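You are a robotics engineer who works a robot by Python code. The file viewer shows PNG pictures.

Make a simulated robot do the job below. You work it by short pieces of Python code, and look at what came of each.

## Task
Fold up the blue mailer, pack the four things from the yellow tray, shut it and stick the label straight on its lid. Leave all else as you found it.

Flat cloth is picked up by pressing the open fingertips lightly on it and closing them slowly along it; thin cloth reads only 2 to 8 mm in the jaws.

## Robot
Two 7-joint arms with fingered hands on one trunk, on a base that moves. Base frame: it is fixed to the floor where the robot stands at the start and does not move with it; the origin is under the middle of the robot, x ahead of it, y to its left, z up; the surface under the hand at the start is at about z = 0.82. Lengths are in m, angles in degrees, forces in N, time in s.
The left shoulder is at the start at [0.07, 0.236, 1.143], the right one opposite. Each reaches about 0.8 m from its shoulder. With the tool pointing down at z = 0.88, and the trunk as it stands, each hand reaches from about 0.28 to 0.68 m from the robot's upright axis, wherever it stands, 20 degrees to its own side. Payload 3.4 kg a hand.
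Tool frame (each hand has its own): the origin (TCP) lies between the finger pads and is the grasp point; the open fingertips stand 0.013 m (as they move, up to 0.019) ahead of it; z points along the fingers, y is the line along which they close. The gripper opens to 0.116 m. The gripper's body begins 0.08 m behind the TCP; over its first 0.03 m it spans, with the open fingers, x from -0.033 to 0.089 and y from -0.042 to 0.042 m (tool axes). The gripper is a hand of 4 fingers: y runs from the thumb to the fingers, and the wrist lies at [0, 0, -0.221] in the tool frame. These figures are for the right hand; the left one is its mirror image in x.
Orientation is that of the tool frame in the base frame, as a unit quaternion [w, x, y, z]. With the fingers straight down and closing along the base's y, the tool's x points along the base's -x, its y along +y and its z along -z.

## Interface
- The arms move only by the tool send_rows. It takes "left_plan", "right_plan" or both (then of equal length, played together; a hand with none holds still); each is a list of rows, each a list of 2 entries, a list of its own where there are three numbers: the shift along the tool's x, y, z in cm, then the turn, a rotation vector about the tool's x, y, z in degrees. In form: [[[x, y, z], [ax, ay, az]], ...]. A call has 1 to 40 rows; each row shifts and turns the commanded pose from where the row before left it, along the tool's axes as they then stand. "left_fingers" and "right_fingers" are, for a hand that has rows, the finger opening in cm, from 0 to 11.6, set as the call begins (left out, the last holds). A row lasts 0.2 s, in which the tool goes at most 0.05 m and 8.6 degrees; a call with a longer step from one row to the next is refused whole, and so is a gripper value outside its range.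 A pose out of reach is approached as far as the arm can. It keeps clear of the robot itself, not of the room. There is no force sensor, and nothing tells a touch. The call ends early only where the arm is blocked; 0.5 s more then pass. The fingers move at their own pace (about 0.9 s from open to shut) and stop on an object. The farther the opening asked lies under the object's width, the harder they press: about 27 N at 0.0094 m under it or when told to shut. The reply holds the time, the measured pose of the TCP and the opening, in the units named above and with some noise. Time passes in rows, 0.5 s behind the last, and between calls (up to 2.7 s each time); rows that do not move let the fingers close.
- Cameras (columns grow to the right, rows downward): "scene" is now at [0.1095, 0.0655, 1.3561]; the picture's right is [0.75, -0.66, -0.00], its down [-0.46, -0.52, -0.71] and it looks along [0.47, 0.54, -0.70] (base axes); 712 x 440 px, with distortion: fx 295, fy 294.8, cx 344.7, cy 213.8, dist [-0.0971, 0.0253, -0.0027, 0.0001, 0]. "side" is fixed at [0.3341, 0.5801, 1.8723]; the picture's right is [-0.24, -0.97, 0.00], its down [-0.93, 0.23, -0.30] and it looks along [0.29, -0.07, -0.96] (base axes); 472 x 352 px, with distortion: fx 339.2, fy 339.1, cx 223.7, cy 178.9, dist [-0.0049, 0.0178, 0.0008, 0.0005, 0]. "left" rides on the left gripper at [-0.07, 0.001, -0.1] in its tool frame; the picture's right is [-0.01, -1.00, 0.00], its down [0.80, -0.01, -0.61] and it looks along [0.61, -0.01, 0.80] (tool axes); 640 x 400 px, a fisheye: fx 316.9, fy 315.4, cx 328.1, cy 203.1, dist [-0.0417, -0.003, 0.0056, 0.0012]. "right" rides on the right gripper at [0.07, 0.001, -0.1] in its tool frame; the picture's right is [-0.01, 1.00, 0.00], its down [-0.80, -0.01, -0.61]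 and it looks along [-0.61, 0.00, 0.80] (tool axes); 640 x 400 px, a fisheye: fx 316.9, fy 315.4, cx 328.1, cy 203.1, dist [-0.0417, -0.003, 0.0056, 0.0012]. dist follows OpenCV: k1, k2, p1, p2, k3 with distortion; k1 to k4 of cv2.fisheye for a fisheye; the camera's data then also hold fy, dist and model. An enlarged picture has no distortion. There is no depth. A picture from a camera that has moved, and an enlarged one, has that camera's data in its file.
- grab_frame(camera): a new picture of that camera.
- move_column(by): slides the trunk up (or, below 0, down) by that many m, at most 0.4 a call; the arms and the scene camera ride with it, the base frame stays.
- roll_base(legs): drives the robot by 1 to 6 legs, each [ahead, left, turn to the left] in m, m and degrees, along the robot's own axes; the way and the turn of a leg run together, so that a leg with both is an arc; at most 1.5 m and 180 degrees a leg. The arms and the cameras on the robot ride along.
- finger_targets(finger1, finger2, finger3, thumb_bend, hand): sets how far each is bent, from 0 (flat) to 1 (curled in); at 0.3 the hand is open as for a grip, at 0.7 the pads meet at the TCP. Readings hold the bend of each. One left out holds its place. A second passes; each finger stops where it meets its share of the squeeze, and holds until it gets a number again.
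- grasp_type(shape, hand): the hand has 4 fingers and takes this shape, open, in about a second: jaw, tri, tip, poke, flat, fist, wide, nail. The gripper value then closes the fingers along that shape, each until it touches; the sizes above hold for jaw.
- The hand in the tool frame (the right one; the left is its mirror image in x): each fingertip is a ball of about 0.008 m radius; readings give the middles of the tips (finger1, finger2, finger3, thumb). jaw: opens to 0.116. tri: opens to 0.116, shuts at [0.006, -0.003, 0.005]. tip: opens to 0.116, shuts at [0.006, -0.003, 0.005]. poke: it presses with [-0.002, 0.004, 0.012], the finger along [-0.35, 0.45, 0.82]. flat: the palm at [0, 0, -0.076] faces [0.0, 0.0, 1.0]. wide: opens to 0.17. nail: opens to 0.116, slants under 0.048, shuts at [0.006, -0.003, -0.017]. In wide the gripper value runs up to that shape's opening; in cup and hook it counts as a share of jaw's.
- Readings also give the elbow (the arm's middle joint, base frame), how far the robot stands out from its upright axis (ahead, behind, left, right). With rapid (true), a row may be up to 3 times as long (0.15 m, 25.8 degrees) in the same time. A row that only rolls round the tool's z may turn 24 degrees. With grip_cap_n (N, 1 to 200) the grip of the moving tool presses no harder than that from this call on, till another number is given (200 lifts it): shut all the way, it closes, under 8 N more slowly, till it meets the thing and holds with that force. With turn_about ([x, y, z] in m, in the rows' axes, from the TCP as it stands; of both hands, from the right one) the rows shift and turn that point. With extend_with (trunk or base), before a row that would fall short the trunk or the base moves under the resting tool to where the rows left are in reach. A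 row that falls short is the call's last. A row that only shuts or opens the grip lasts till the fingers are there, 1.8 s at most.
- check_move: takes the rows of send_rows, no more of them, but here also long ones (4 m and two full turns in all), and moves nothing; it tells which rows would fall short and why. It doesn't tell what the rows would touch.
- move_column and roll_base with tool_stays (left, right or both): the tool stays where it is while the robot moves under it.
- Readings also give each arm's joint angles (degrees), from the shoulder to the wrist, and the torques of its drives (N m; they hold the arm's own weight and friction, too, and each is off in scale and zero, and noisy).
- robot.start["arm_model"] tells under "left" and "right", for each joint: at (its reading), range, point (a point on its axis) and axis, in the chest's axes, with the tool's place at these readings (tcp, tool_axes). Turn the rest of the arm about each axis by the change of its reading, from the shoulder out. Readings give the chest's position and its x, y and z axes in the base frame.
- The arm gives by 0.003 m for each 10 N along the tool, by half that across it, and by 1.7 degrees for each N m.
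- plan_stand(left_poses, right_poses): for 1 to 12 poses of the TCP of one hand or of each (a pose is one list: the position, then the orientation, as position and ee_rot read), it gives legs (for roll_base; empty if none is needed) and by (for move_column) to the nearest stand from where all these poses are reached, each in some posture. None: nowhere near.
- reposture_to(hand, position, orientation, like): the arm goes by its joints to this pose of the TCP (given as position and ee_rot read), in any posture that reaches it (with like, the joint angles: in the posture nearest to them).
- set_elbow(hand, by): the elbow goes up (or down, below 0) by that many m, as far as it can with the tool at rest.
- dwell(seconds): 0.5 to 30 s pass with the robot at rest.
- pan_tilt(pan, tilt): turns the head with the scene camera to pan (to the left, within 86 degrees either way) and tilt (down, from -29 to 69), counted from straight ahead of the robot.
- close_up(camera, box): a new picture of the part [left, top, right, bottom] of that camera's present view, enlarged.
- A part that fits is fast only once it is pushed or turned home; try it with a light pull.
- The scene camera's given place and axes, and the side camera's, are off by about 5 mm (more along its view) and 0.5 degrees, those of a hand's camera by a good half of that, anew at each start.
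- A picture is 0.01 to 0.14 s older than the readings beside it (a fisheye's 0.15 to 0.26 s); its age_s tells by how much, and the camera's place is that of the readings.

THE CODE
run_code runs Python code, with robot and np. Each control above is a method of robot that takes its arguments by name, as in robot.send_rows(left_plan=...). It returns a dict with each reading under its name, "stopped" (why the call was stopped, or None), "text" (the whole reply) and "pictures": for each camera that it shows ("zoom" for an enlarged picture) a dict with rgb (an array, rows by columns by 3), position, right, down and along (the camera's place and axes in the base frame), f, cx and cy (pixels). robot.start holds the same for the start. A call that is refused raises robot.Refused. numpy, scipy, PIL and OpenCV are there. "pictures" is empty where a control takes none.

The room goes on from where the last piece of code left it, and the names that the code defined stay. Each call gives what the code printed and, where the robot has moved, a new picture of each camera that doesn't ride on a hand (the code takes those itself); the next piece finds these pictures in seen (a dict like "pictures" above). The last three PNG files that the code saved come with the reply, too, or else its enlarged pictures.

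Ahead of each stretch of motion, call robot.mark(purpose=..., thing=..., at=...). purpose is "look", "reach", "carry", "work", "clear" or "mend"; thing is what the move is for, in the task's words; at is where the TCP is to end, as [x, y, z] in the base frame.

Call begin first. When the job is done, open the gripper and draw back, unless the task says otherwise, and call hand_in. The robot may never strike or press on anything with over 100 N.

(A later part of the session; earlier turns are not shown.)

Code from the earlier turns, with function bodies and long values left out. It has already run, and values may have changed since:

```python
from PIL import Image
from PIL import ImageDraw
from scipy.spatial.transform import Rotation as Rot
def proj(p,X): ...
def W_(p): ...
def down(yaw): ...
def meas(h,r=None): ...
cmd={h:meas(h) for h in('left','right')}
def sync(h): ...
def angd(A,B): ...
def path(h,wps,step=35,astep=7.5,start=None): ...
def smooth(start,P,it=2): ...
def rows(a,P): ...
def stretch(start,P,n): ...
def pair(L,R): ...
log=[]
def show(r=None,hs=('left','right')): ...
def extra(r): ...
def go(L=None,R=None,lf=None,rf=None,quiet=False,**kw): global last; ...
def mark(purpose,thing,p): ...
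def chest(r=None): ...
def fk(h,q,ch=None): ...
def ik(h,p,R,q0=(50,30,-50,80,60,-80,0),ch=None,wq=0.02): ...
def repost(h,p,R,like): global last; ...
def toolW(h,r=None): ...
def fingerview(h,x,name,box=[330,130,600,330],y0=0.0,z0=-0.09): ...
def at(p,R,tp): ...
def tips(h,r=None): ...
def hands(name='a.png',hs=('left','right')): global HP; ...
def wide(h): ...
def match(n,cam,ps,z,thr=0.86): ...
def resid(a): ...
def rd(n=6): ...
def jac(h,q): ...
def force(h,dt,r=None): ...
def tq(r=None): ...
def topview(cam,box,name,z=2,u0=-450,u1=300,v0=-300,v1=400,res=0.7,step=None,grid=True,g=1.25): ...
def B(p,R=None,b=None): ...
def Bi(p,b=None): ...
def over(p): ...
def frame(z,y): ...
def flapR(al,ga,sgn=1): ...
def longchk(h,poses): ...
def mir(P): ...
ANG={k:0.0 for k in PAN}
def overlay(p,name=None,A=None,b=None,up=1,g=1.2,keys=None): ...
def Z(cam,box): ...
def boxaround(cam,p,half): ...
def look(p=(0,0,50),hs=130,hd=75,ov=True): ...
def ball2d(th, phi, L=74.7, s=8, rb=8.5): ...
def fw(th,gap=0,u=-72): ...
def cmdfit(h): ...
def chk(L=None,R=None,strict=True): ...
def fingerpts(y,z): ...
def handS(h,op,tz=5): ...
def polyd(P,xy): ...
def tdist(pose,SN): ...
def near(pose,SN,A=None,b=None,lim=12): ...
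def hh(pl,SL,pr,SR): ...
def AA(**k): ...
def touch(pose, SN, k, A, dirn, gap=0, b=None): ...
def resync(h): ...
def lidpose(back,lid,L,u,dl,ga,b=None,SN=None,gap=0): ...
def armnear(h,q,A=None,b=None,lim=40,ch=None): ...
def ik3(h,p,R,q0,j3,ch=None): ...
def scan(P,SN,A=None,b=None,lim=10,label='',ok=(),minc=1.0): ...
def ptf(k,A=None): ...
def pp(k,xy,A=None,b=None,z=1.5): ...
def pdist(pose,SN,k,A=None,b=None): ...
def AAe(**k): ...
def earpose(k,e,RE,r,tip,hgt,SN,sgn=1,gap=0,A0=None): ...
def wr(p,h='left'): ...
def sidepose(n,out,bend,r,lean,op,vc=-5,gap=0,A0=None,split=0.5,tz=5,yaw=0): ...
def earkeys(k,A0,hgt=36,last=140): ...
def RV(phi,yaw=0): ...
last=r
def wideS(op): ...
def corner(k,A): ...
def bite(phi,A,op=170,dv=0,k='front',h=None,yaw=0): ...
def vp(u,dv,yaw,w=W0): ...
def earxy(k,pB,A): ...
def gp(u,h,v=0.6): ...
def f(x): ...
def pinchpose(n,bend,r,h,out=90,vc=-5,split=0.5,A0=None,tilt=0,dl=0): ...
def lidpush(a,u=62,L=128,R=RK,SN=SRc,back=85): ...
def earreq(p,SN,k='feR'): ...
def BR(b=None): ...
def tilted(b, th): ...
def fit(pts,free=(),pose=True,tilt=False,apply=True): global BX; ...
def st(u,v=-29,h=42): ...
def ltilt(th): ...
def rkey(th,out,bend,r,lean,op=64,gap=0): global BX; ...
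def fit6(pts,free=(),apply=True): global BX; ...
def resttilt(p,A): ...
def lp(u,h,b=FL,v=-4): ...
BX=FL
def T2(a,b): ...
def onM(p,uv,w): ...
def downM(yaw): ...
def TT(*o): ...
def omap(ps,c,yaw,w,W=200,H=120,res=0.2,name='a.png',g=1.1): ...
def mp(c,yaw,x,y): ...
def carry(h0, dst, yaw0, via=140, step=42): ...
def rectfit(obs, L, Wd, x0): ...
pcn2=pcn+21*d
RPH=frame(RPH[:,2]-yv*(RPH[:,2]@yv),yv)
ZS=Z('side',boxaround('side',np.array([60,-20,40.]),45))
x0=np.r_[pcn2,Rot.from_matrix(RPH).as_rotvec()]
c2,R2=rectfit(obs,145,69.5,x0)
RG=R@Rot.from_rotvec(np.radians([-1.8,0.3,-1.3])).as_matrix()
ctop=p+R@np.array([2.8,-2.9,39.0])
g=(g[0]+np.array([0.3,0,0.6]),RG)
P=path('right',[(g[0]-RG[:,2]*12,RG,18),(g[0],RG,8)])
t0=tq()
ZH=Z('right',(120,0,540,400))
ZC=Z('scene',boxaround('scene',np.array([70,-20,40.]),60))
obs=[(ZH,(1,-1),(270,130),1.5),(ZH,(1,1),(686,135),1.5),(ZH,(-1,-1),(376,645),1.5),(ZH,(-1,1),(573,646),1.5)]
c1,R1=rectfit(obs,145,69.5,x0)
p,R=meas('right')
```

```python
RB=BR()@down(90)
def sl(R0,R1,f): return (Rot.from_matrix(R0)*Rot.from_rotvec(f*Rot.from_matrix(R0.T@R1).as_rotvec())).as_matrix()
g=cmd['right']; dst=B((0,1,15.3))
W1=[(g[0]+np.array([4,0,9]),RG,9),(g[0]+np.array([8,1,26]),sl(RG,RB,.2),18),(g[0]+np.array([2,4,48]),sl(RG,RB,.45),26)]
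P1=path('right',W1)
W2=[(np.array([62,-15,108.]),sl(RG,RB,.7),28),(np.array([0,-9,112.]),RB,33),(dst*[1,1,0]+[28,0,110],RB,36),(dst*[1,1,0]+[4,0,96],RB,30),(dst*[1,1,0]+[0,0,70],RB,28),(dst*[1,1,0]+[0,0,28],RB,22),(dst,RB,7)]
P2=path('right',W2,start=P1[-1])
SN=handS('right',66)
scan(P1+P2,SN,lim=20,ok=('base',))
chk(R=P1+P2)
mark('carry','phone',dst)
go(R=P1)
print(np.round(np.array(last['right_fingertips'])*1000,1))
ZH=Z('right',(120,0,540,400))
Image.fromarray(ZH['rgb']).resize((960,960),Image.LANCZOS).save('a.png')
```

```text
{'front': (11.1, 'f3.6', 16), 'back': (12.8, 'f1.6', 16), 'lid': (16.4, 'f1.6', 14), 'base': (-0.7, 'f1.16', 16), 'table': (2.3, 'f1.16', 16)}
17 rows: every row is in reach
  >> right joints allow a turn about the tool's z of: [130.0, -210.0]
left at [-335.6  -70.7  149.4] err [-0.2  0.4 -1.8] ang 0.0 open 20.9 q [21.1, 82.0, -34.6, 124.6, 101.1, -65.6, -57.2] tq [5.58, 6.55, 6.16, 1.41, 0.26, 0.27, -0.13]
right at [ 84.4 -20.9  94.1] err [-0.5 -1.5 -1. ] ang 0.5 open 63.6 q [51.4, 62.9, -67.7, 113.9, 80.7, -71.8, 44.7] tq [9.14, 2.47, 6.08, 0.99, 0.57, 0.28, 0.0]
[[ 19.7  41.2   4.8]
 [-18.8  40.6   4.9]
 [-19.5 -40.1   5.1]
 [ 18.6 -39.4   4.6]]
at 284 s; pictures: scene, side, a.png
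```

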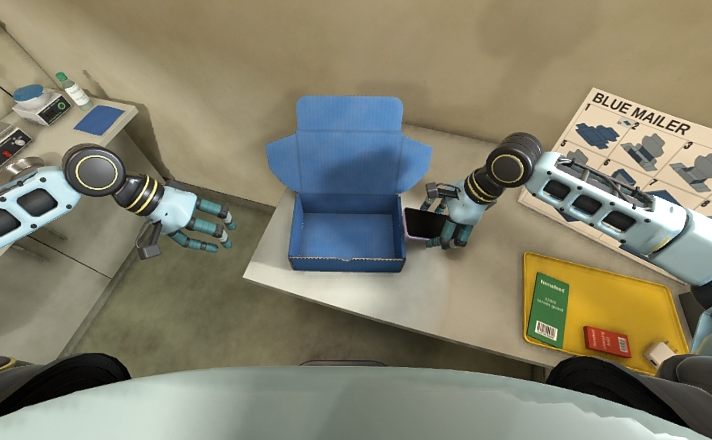

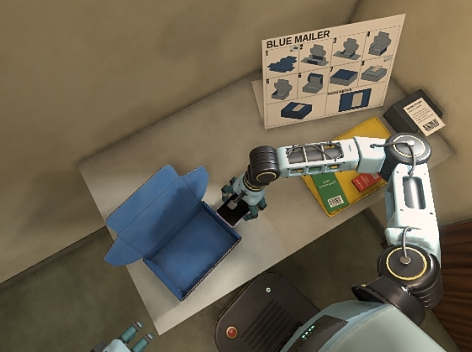

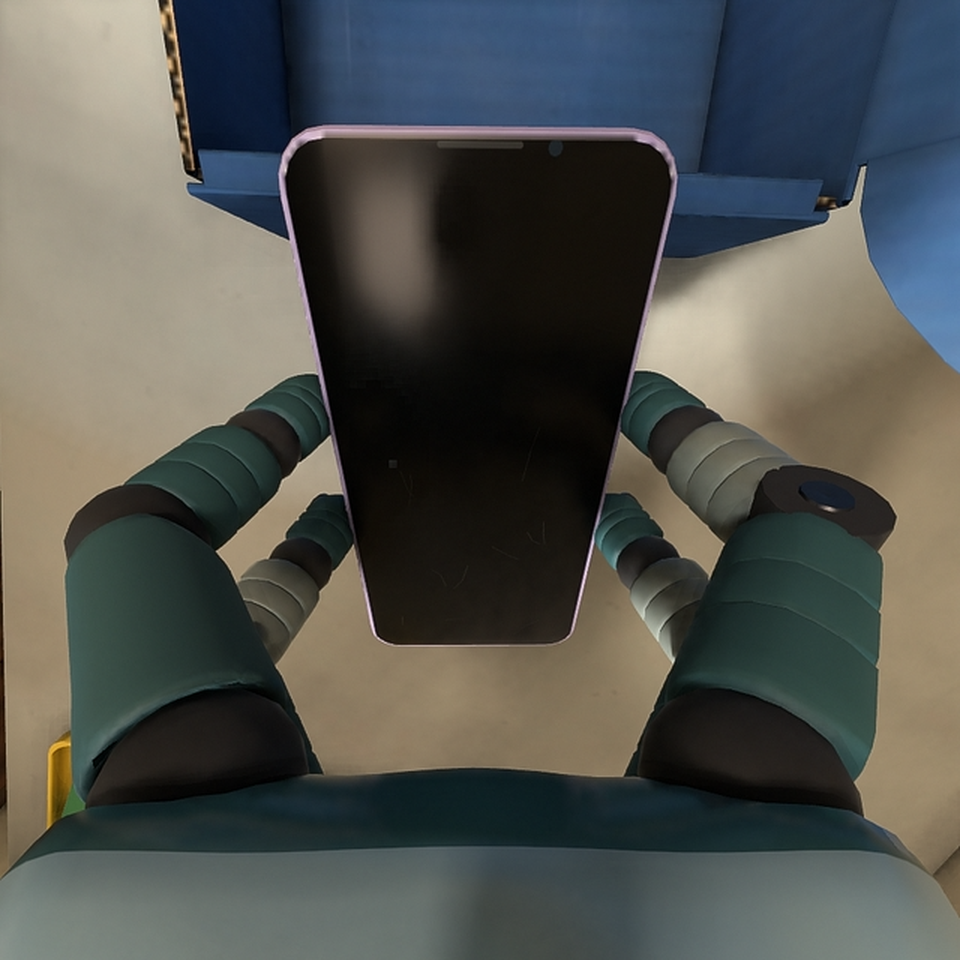

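```python
k=[i for i,p in enumerate(P2) if p[0][2]<=70.1][0]
go(R=P2[:k+1])
p,R=meas('right'); e=np.linalg.norm(p-cmd['right'][0])
if e<4 and last['right_opening']>0.058:
    t0=tq()
    go(R=P2[k+1:])
    print(force('right',tq()['right']-t0['right']))
ZH=Z('right',(120,0,540,400))
Image.fromarray(ZH['rgb']).resize((960,960),Image.LANCZOS).save('c.png')
look((0,0,40),120,60,ov=False)
```

```text
>> right joints allow a turn about the tool's z of: [130.0, -250.0]
left at [-336.9  -70.5  149.5] err [-1.5  0.6 -1.7] ang 0.0 open 20.9 q [21.0, 82.0, -34.6, 124.6, 101.0, -65.5, -57.2] tq [6.06, 5.91, 6.38, 1.36, 0.23, 0.26, -0.1]
right at [-97.7  -7.7  71.4] err [ 0.5 -2.4  1.4] ang 0.3 open 63.6 q [60.6, 17.5, -79.7, 92.0, 61.9, -91.4, 72.3] tq [10.97, -2.05, 5.71, 1.87, 0.22, 0.05, -0.05]
  >> right joints allow a turn about the tool's z of: [130.0, -250.0]
left at [-337.   -71.   149.6] err [-1.6  0.1 -1.6] ang 0.0 open 20.9 q [21.1, 82.0, -34.6, 124.6, 101.1, -65.6, -57.2] tq [6.7, 5.42, 6.11, 0.89, 0.2, 0.18, -0.1]
right at [-98.9  -7.4  19.2] err [-0.7 -2.1  3.9] ang 0.3 open 63.6 q [57.5, 16.0, -83.7, 85.6, 59.0, -84.6, 70.2] tq [9.41, -1.57, 3.68, 1.58, 0.18, 0.24, 0.04]
[ 0.8 -0.3  6.1]
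at 288 s; pictures: scene, side, c.png, a.png, b.png
```

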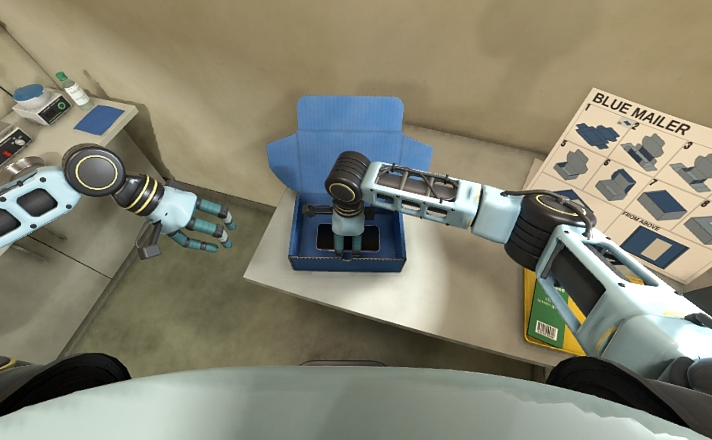

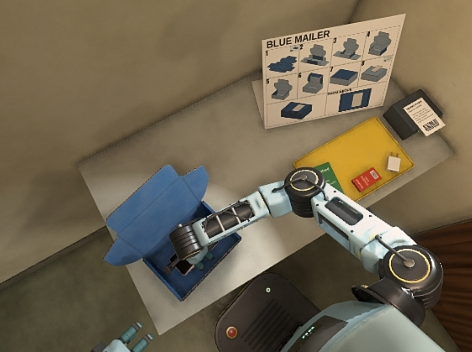

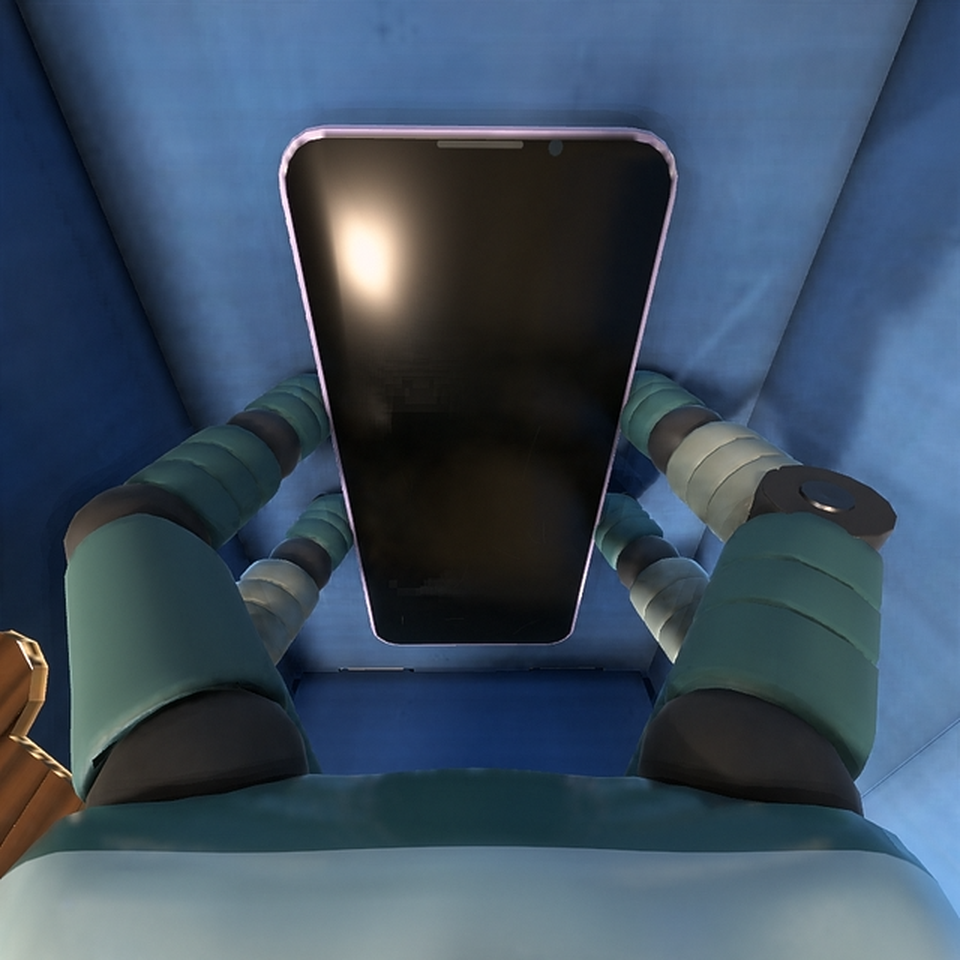

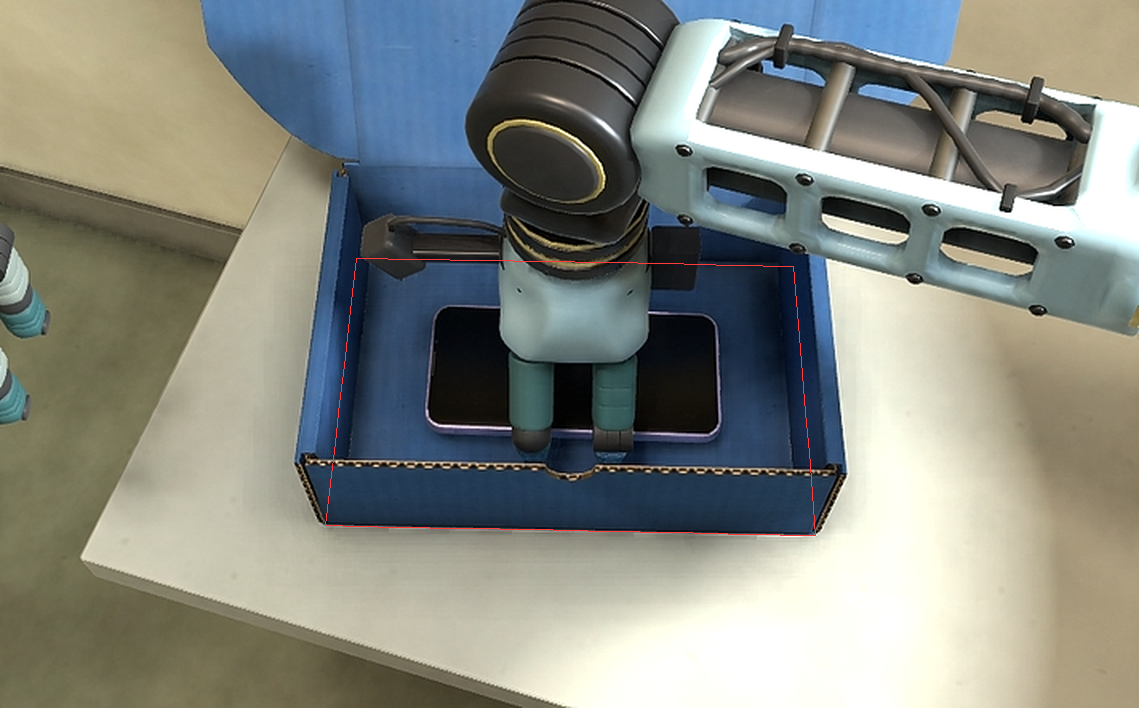

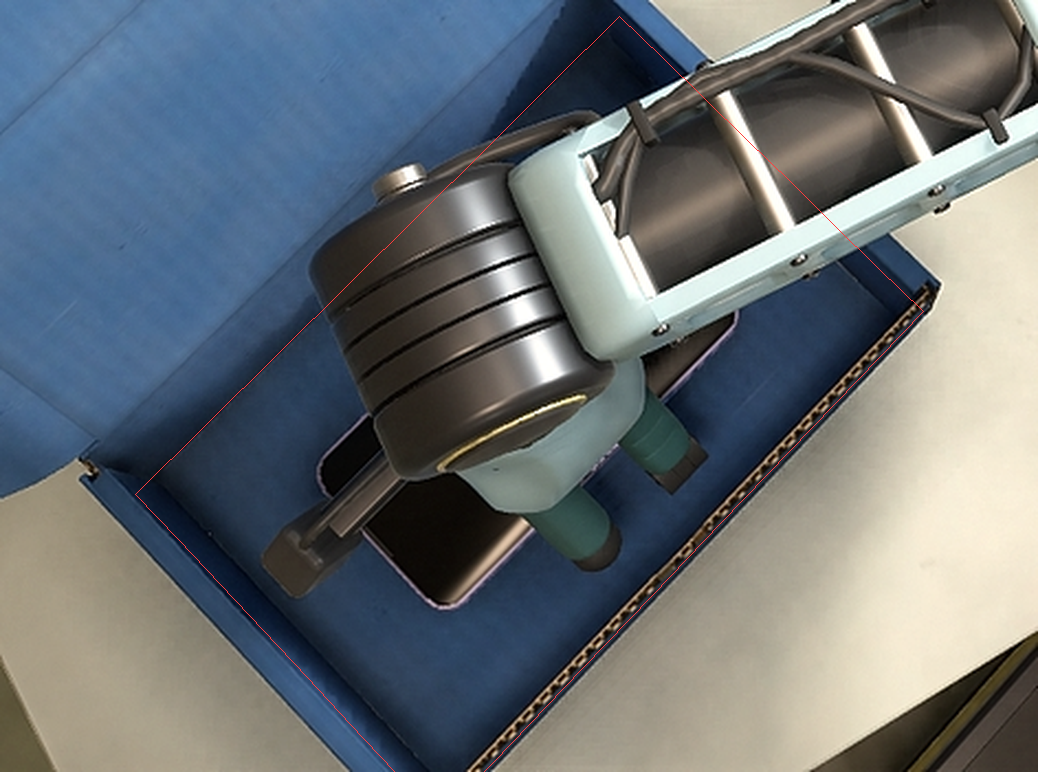

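```python
PK=np.array([(337.7,-93.8,10.5),(400.5,-127.1,12.9),(331.5,-260.4,14.9),(268,-228.2,8.8)])
pkc=PK.mean(0); wv=(PK[0]-PK[1]+PK[3]-PK[2])/2; lv=(PK[0]+PK[1]-PK[2]-PK[3])/2
print(pkc,np.degrees(np.arctan2(wv[1],wv[0])),np.degrees(np.arctan2(lv[1],lv[0]))+90,np.linalg.norm(wv),np.linalg.norm(lv))
RK=down(152.5)
c=cmd['right'][0]
rel=[(c+[0,0,2.5],RB),(c+[0,0,3],RB),(c+[0,0,3],RB)]
up=path('right',[(c+[0,1,22],RB,19),(c+[0,1,70],RB,30),(c+[14,-2,100],RB,34)],start=rel[-1])
hovK=(np.r_[pkc[:2],62],RK)
ov=path('right',[(np.array([0,-22,132.]),sl(RB,RK,.12)),(np.array([200,-115,128.]),sl(RB,RK,.68)),(np.r_[pkc[:2]+[-30,14],96],sl(RB,RK,.96)),(hovK[0],RK,30)],step=44,astep=8.4,start=up[-1])
SN=handS('right',84); scan(rel+up+ov,SN,lim=15,ok=('base',))
chk(R=rel+up+ov)
mark('clear','phone',up[-1][0])
go(R=rel+up,rf=84,quiet=True)
mark('reach','green pack',hovK[0])
go(R=ov+[hovK])
ZH=Z('right',(120,0,540,400))
Image.fromarray(ZH['rgb']).resize((1280,1280),Image.LANCZOS).save('a.png')
ZS=Z('side',boxaround('side',pkc,45))
Image.fromarray(ZS['rgb']).resize((ZS['rgb'].shape[1]*2,ZS['rgb'].shape[0]*2),Image.LANCZOS).save('b.png')
ZC=Z('scene',boxaround('scene',pkc,80))
Image.fromarray(ZC['rgb']).resize((ZC['rgb'].shape[1]*2,ZC['rgb'].shape[0]*2),Image.LANCZOS).save('c.png')
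```

```text
[ 334.425 -177.375   11.775] 152.58845221723317 152.61054486655888 71.26392846314326 150.749021555697
 {'base': (1.8, 'f1.16', 0), 'front': (9.1, 'f3.6', 0), 'back': (11.0, 'f1.6', 0), 'table': (4.8, 'f1.16', 0), 'lid': (11.7, 'f1.6', 4)}
21 rows: every row is in reach
  >> right joints allow a turn about the tool's z of: [110.0, -250.0]
  >> right joints allow a turn about the tool's z of: [210.0, -130.0]
left at [-335.5  -70.8  149.5] err [-0.   0.3 -1.7] ang 0.0 open 20.9 q [21.1, 81.5, -34.8, 124.2, 100.8, -65.7, -57.3] tq [6.49, 5.75, 6.34, 1.11, 0.22, 0.18, -0.05]
right at [ 335.5 -176.6   61.2] err [ 1.   0.8 -0.8] ang 0.4 open 83.4 q [50.3, 108.3, -87.8, 125.1, 77.7, -53.7, -41.9] tq [1.34, 5.3, 4.26, -0.21, 0.13, -0.09, 0.03]
at 294 s; pictures: scene, side, a.png, b.png, c.png
```

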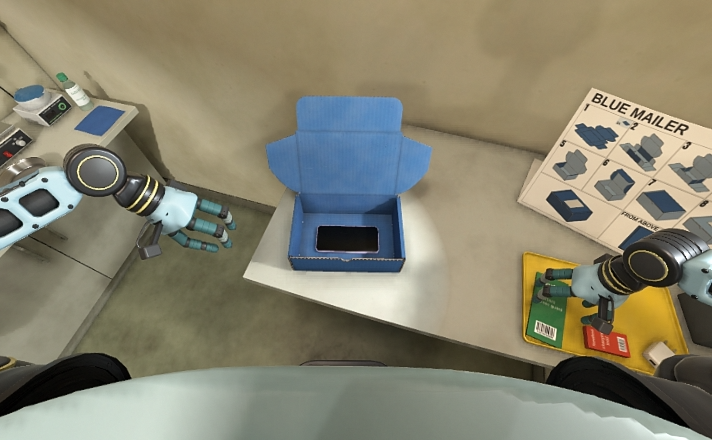

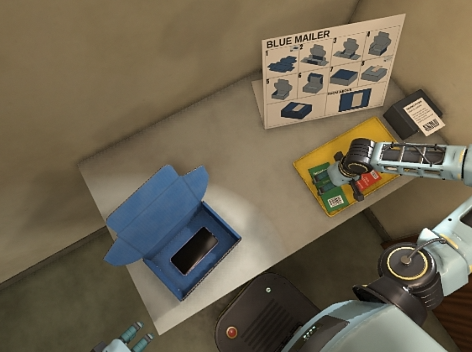

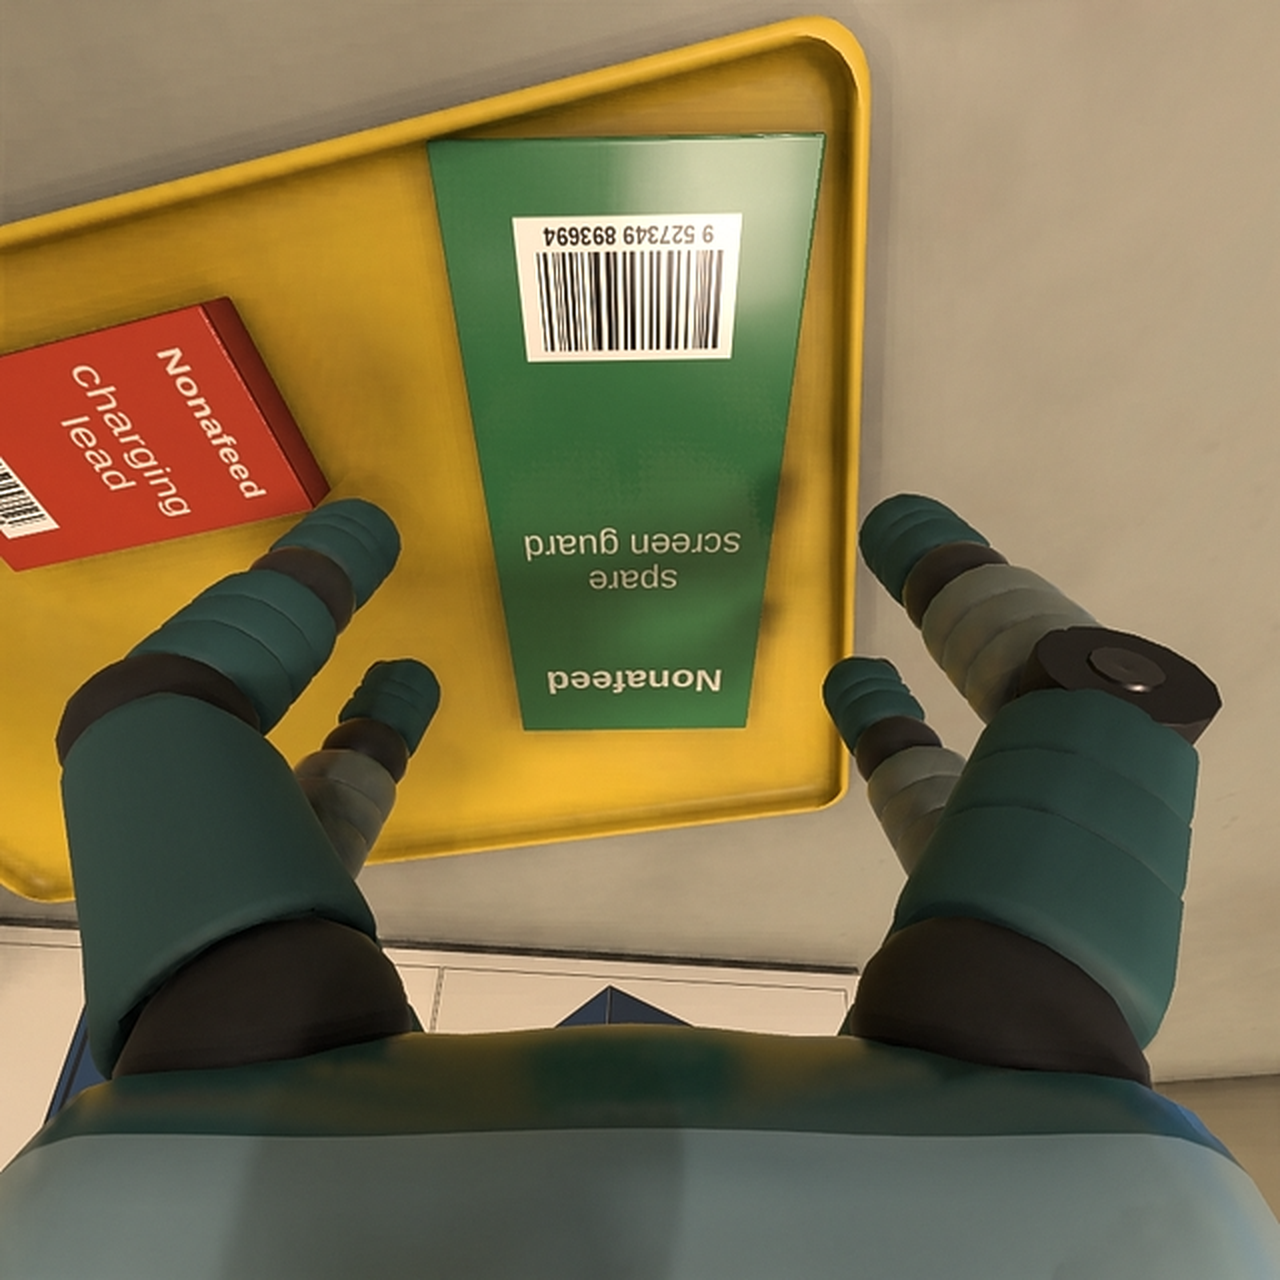

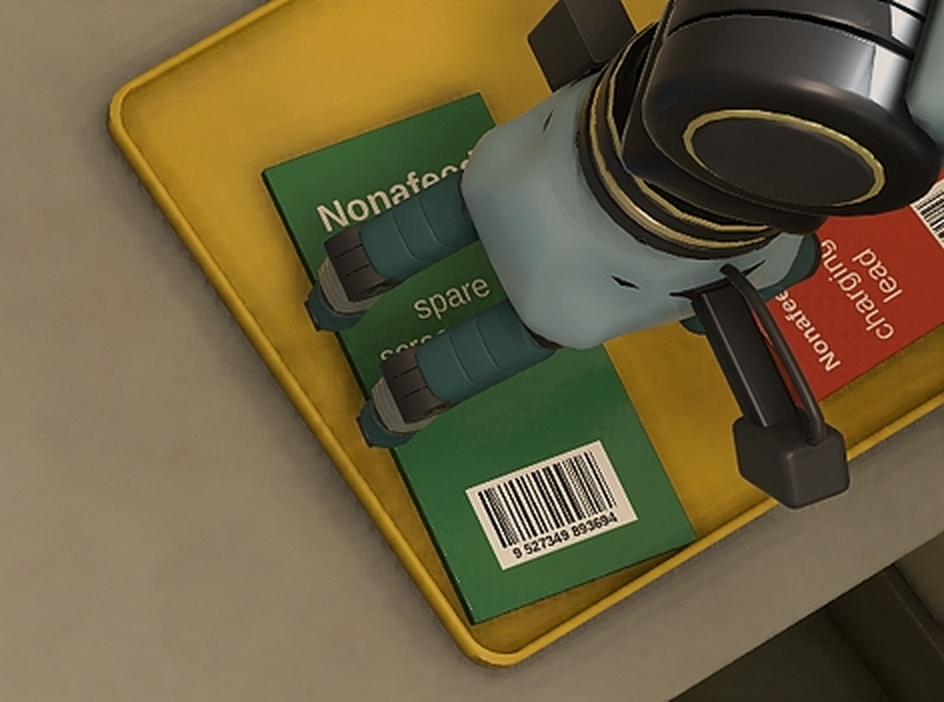

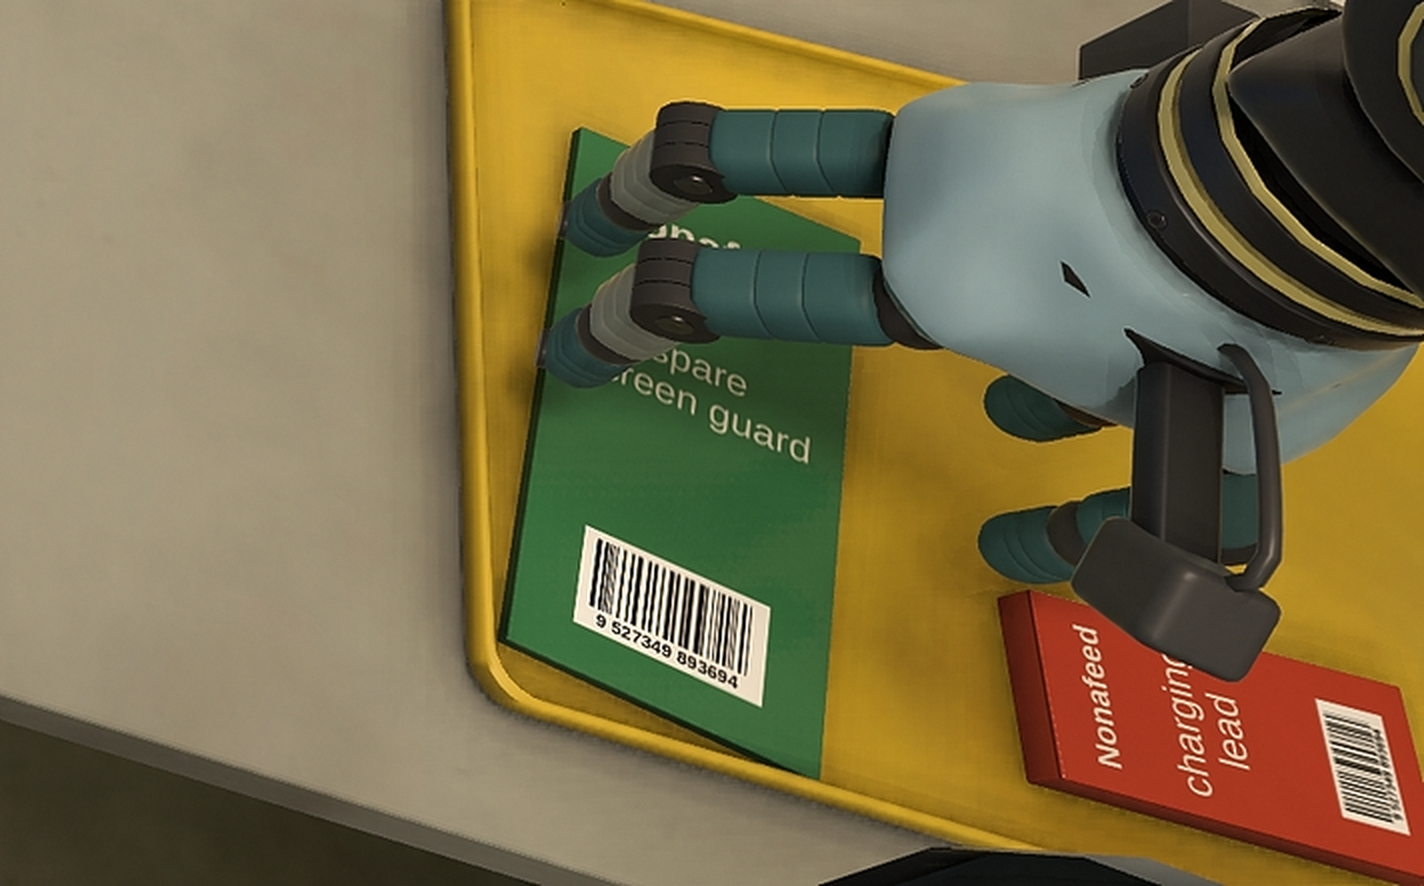

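```python
H=[(427,141),(826,133),(747,728),(524,730)]; S=[(697,541),(477,622),(263,172),(481,93)]; C=[(819,778),(508,638),(580,128),(860,240)]
PKn=[]
for h,s,c in zip(H,S,C):
    r=TT((ZH,h,2),(ZS,s,2),(ZC,c,2)); print(r, TT((ZH,h,2),(ZC,c,2))[0]); PKn.append(r[0])
PKn=np.array(PKn)
sg=[(1,-1),(1,1),(-1,1),(-1,-1)]
x0=np.r_[pkc,Rot.from_matrix(RK).as_rotvec()]
ck,Rk=rectfit([(ZH,s_,h,2) for s_,h in zip(sg,H)],150,72,x0)
ck2,Rk2=rectfit([(pic,s_,h,2) for pic,L_ in((ZH,H),(ZS,S),(ZC,C)) for s_,h in zip(sg,L_)],150,72,x0)
p,R=meas('right')
print((R.T@(ck-p)).round(1),np.degrees(Rot.from_matrix(R.T@Rk).as_rotvec()).round(1))
print((R.T@(ck2-p)).round(1),np.degrees(Rot.from_matrix(R.T@Rk2).as_rotvec()).round(1))
# red box
print('red',TT((ZH,(200,304),2),(ZC,(1063,783),2),(ZS,(826,395),2)),TT((ZH,(313,511),2),(ZC,(1029,590),2)),TT((ZH,(230,297),2),(ZC,(1030,780),2)),TT((ZH,(330,487),2),(ZC,(1000,596),2)))
omap([ZH],ck2[:2],62.6,9,W=200,H=130,res=0.2,name='a.png')
```

```text
(array([ 332.4, -260.9,   13. ]), array([0.6, 0.6, 1. ])) [ 332.7 -260.7   12.6]
(array([ 267.8, -228.3,   12.4]), array([0.1, 0.7, 0.7])) [ 267.6 -228.    11.8]
(array([335.1, -93.7,  12.6]), array([0.7, 0.4, 0.8])) [335.4 -93.1  11.9]
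(array([ 401.1, -126.8,   12.3]), array([0.4, 0.7, 1. ])) [ 402.3 -125.4   10.3]
centre [ 334.2 -178.    14.3] x [-0.451 -0.893  0.005] y [-0.893  0.451  0.007] res [0.1 0.2 0.6 0.6]
centre [ 333.8 -177.6   13.1] x [-0.451 -0.892 -0.001] y [-0.892  0.451 -0.015] res [0.8 0.2 0.9 1.2 0.7 0.6 0.4 1.1 0.8 0.7 1.4 0.7]
[ 2.2  0.3 46.8] [-0.3  0.6 -0.7]
[ 1.9  0.9 48.1] [ 1.   0.3 -0.7]
red (array([ 394.7, -262.4,    9.8]), array([1.1, 1.5, 1.9])) (array([ 412.6, -215.4,    2.2]), array([0., 0.])) (array([ 386.7, -260.6,    9.4]), array([0.4, 0.4])) (array([ 400.1, -218.4,    7.5]), array([0.7, 0.7]))
at 294 s; pictures: a.png
```

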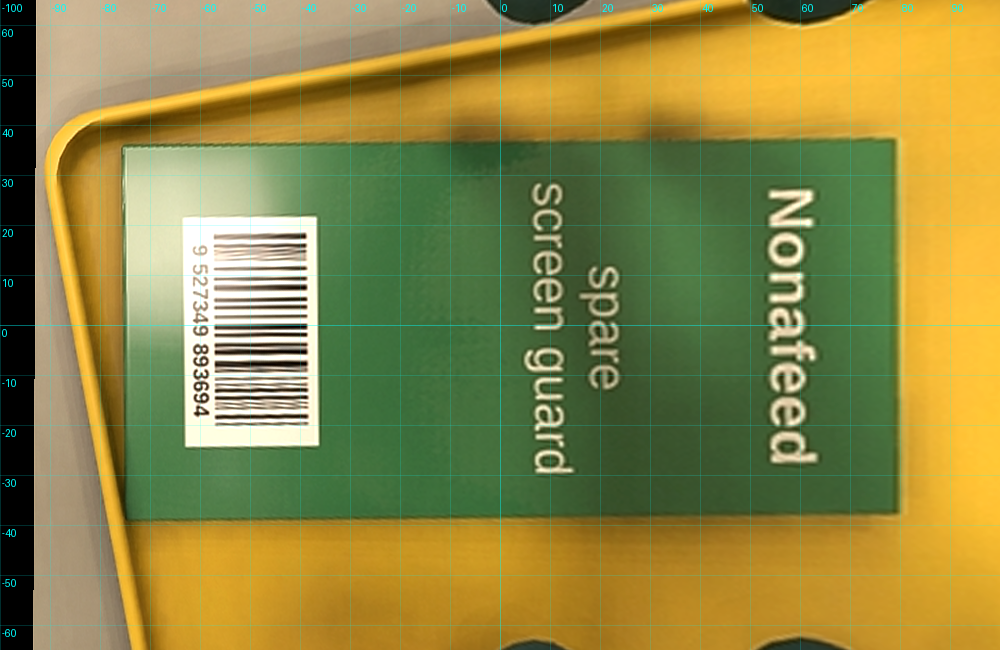

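```python
for r in log[-16:]:
    p,R=meas('right',r); print(r['time_s'],p.round(1),round(r['right_opening']*1000,1),np.round(np.array(r['right_fingertips'])[:,2]*1000,1),r['right_shape'],r['right_joint torques'])
Z1=Z('scene',boxaround('scene',np.array([275,-222,10.]),16)); Image.fromarray(Z1['rgb']).resize((1424,886),Image.LANCZOS).save('a.png')
Z2=Z('scene',boxaround('scene',np.array([335,-98,10.]),16)); Image.fromarray(Z2['rgb']).resize((1424,886),Image.LANCZOS).save('b.png')
for z_ in (Z1,Z2):
    for q in ([267.8,-228.3,12.4],[267.8,-228.3,7.4],[335.1,-93.7,12.6],[335.1,-93.7,7.6]):
        print(np.round(np.array(proj(z_,W_(np.array(q))))*2,0),end=' ')
    print(z_['rgb'].shape)
```

```text
261.1 [ 22.5  -7.  119.6] 43.3 [3.9 4.5 5.1 4.4] wide [10.03, -0.1, 5.6, 0.77, 0.15, 0.03, 0.07]
265.8 [ 500.1 -166.6  119.3] 91.0 [4.8 4.2 4.8 4.8] wide [1.92, 6.35, 5.43, -1.66, 0.15, -0.07, 0.03]
266.8 [ 500.6 -167.1   49. ] 91.0 [4.8 4.2 4.9 4.8] wide [1.85, 7.1, 4.42, -1.51, 0.24, 0.05, 0.04]
268.0 [ 500.9 -166.6   18.1] 80.7 [4.6 4.8 4.6 4.2] wide [1.0, 5.42, 3.17, -1.32, 0.51, -0.1, 0.1]
269.0 [ 499.7 -166.7   19.1] 66.8 [4.5 3.4 4.  3.9] wide [1.36, 6.35, 2.87, -1.44, 0.24, 0.21, 0.1]
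270.2 [ 500.5 -166.8   57. ] 62.7 [5.4 3.8 4.2 4.7] wide [2.86, 7.32, 5.26, -2.1, 0.3, -0.06, -0.03]
275.8 [-96.3  -4.6  71.1] 0.0 [5.7 3.5 5.  4.4] wide [10.69, -1.79, 5.71, 1.41, 0.25, 0.02, 0.01]
276.8 [-80.   -7.5 118.6] 0.0 [5.7 3.5 5.  4.4] wide [11.36, -2.07, 5.36, 0.97, 0.29, 0.01, -0.02]
279.6 [106.4 -20.   80.6] 94.2 [4.9 3.4 5.1 4. ] wide [8.1, 3.8, 5.63, 0.99, 0.53, 0.14, 0.07]
280.9 [ 83.3 -26.3  49.5] 94.2 [4.9 3.4 5.1 4. ] wide [6.8, 3.72, 5.03, 1.1, 0.46, 0.32, 0.06]
282.5 [ 83.4 -26.1  49.4] 65.4 [5.  4.3 5.4 4.9] wide [7.56, 4.6, 5.26, 1.57, 0.64, 0.41, -0.03]
284.1 [ 84.4 -20.9  94.1] 63.6 [4.8 4.9 5.1 4.6] wide [9.14, 2.47, 6.08, 0.99, 0.57, 0.28, 0.0]
287.0 [-97.7  -7.7  71.4] 63.6 [4.8 4.9 5.1 4.6] wide [10.97, -2.05, 5.71, 1.87, 0.22, 0.05, -0.05]
288.3 [-98.9  -7.4  19.2] 63.6 [4.8 4.9 5.1 4.6] wide [9.41, -1.57, 3.68, 1.58, 0.18, 0.24, 0.04]
290.5 [-84.  -10.2 115.7] 83.4 [5.6 4.7 5.6 3.7] wide [11.46, -2.13, 5.35, 1.25, 0.23, 0.11, 0.0]
294.3 [ 335.5 -176.6   61.2] 83.4 [5.6 4.7 5.6 3.7] wide [1.34, 5.3, 4.26, -0.21, 0.13, -0.09, 0.03]
[677. 549.] [637. 560.] [  937. -1304.] [  901. -1282.] (443, 712, 3)
[ 457. 2252.] [ 418. 2264.] [718. 400.] [681. 422.] (443, 712, 3)
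at 294 s; pictures: a.png, b.png
```

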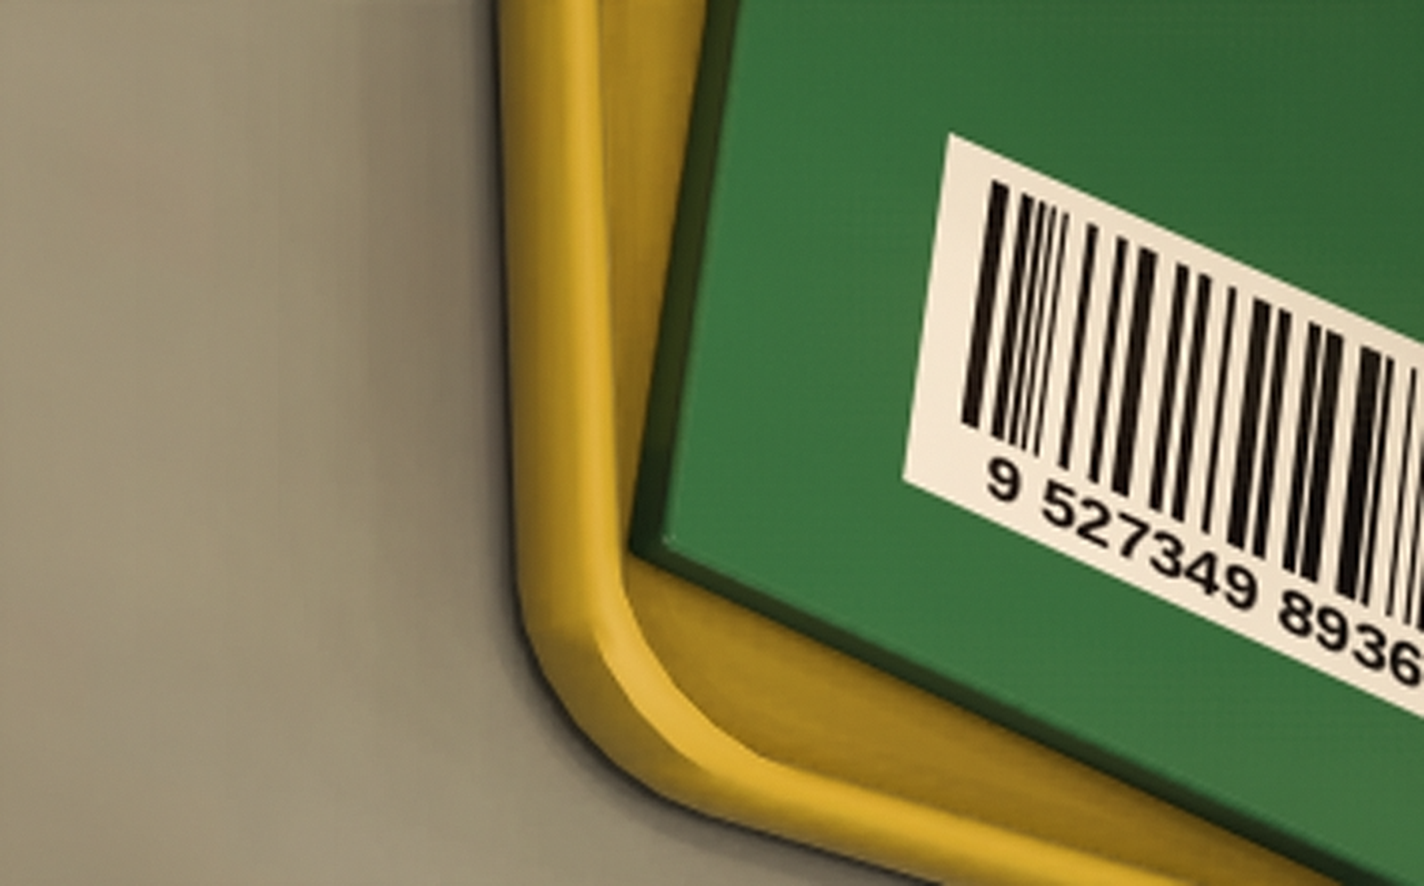

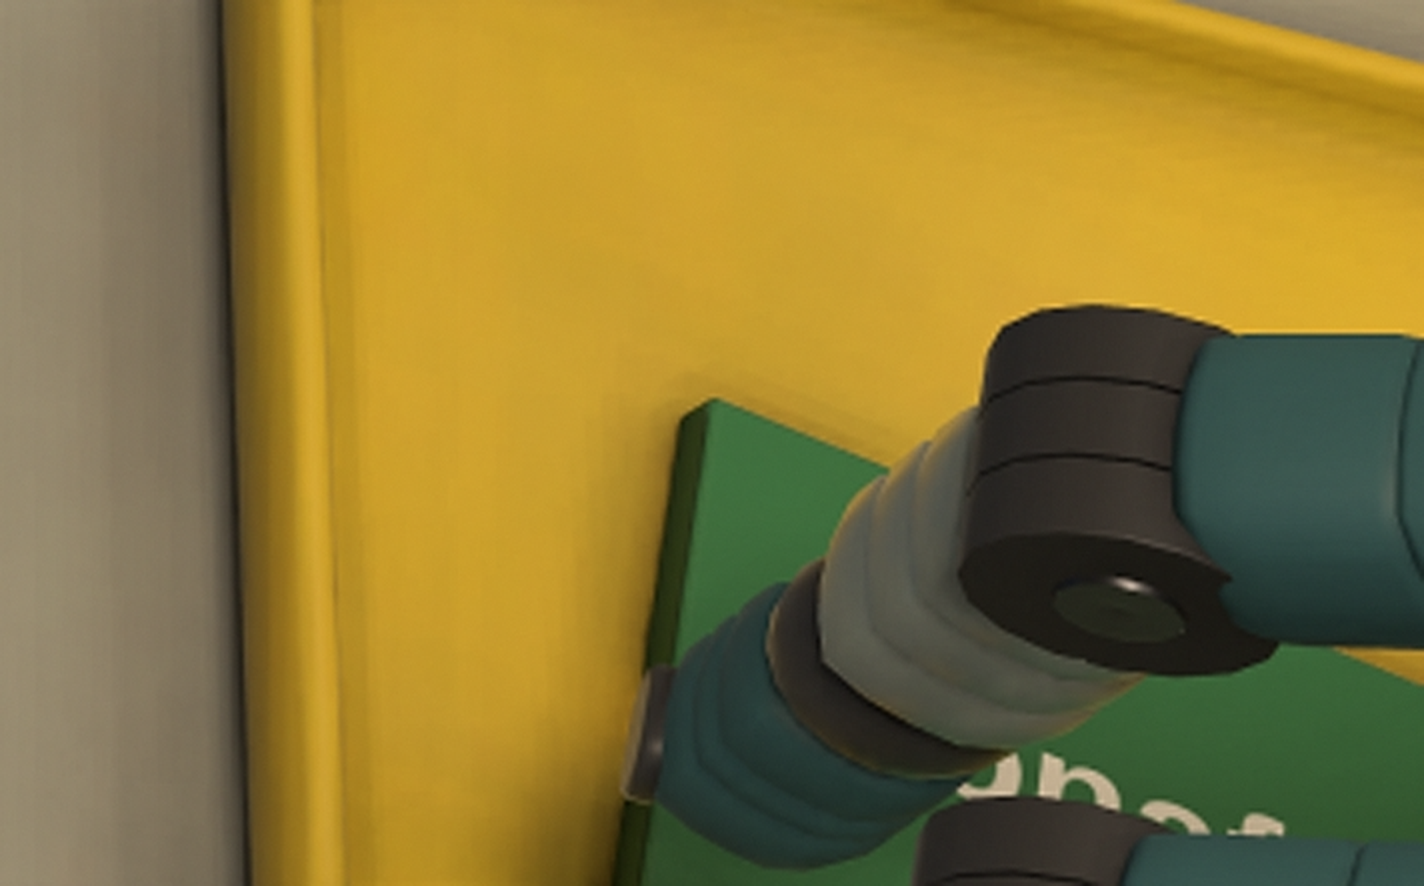

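```python
def tipview(h,cam,idx,half,name):
    T=tips(h); c=T[idx].mean(0)
    z_=Z(cam,boxaround(cam,c,half)); s=2
    I=Image.fromarray(np.clip(z_['rgb']*1.4,0,255).astype(np.uint8)).resize((z_['rgb'].shape[1]*s,z_['rgb'].shape[0]*s),Image.LANCZOS); d=ImageDraw.Draw(I)
    p,R=meas(h)
    for t in T:
        q=np.array(proj(z_,W_(t)))*s
        for ax,col in((1,'red'),(2,'yellow')):
            q2=np.array(proj(z_,W_(t+R[:,ax]*8)))*s; d.line([tuple(q),tuple(q2)],fill=col)
    I.save(name); return z_
Za=tipview('right','side',[0,1],10,'a.png'); Zb=tipview('left','scene',[0,1,2,3],22,'b.png'); Zc=tipview('left','side',[0,1,2,3],14,'c.png')
```

```text
at 294 s; pictures: a.png, b.png, c.png
```

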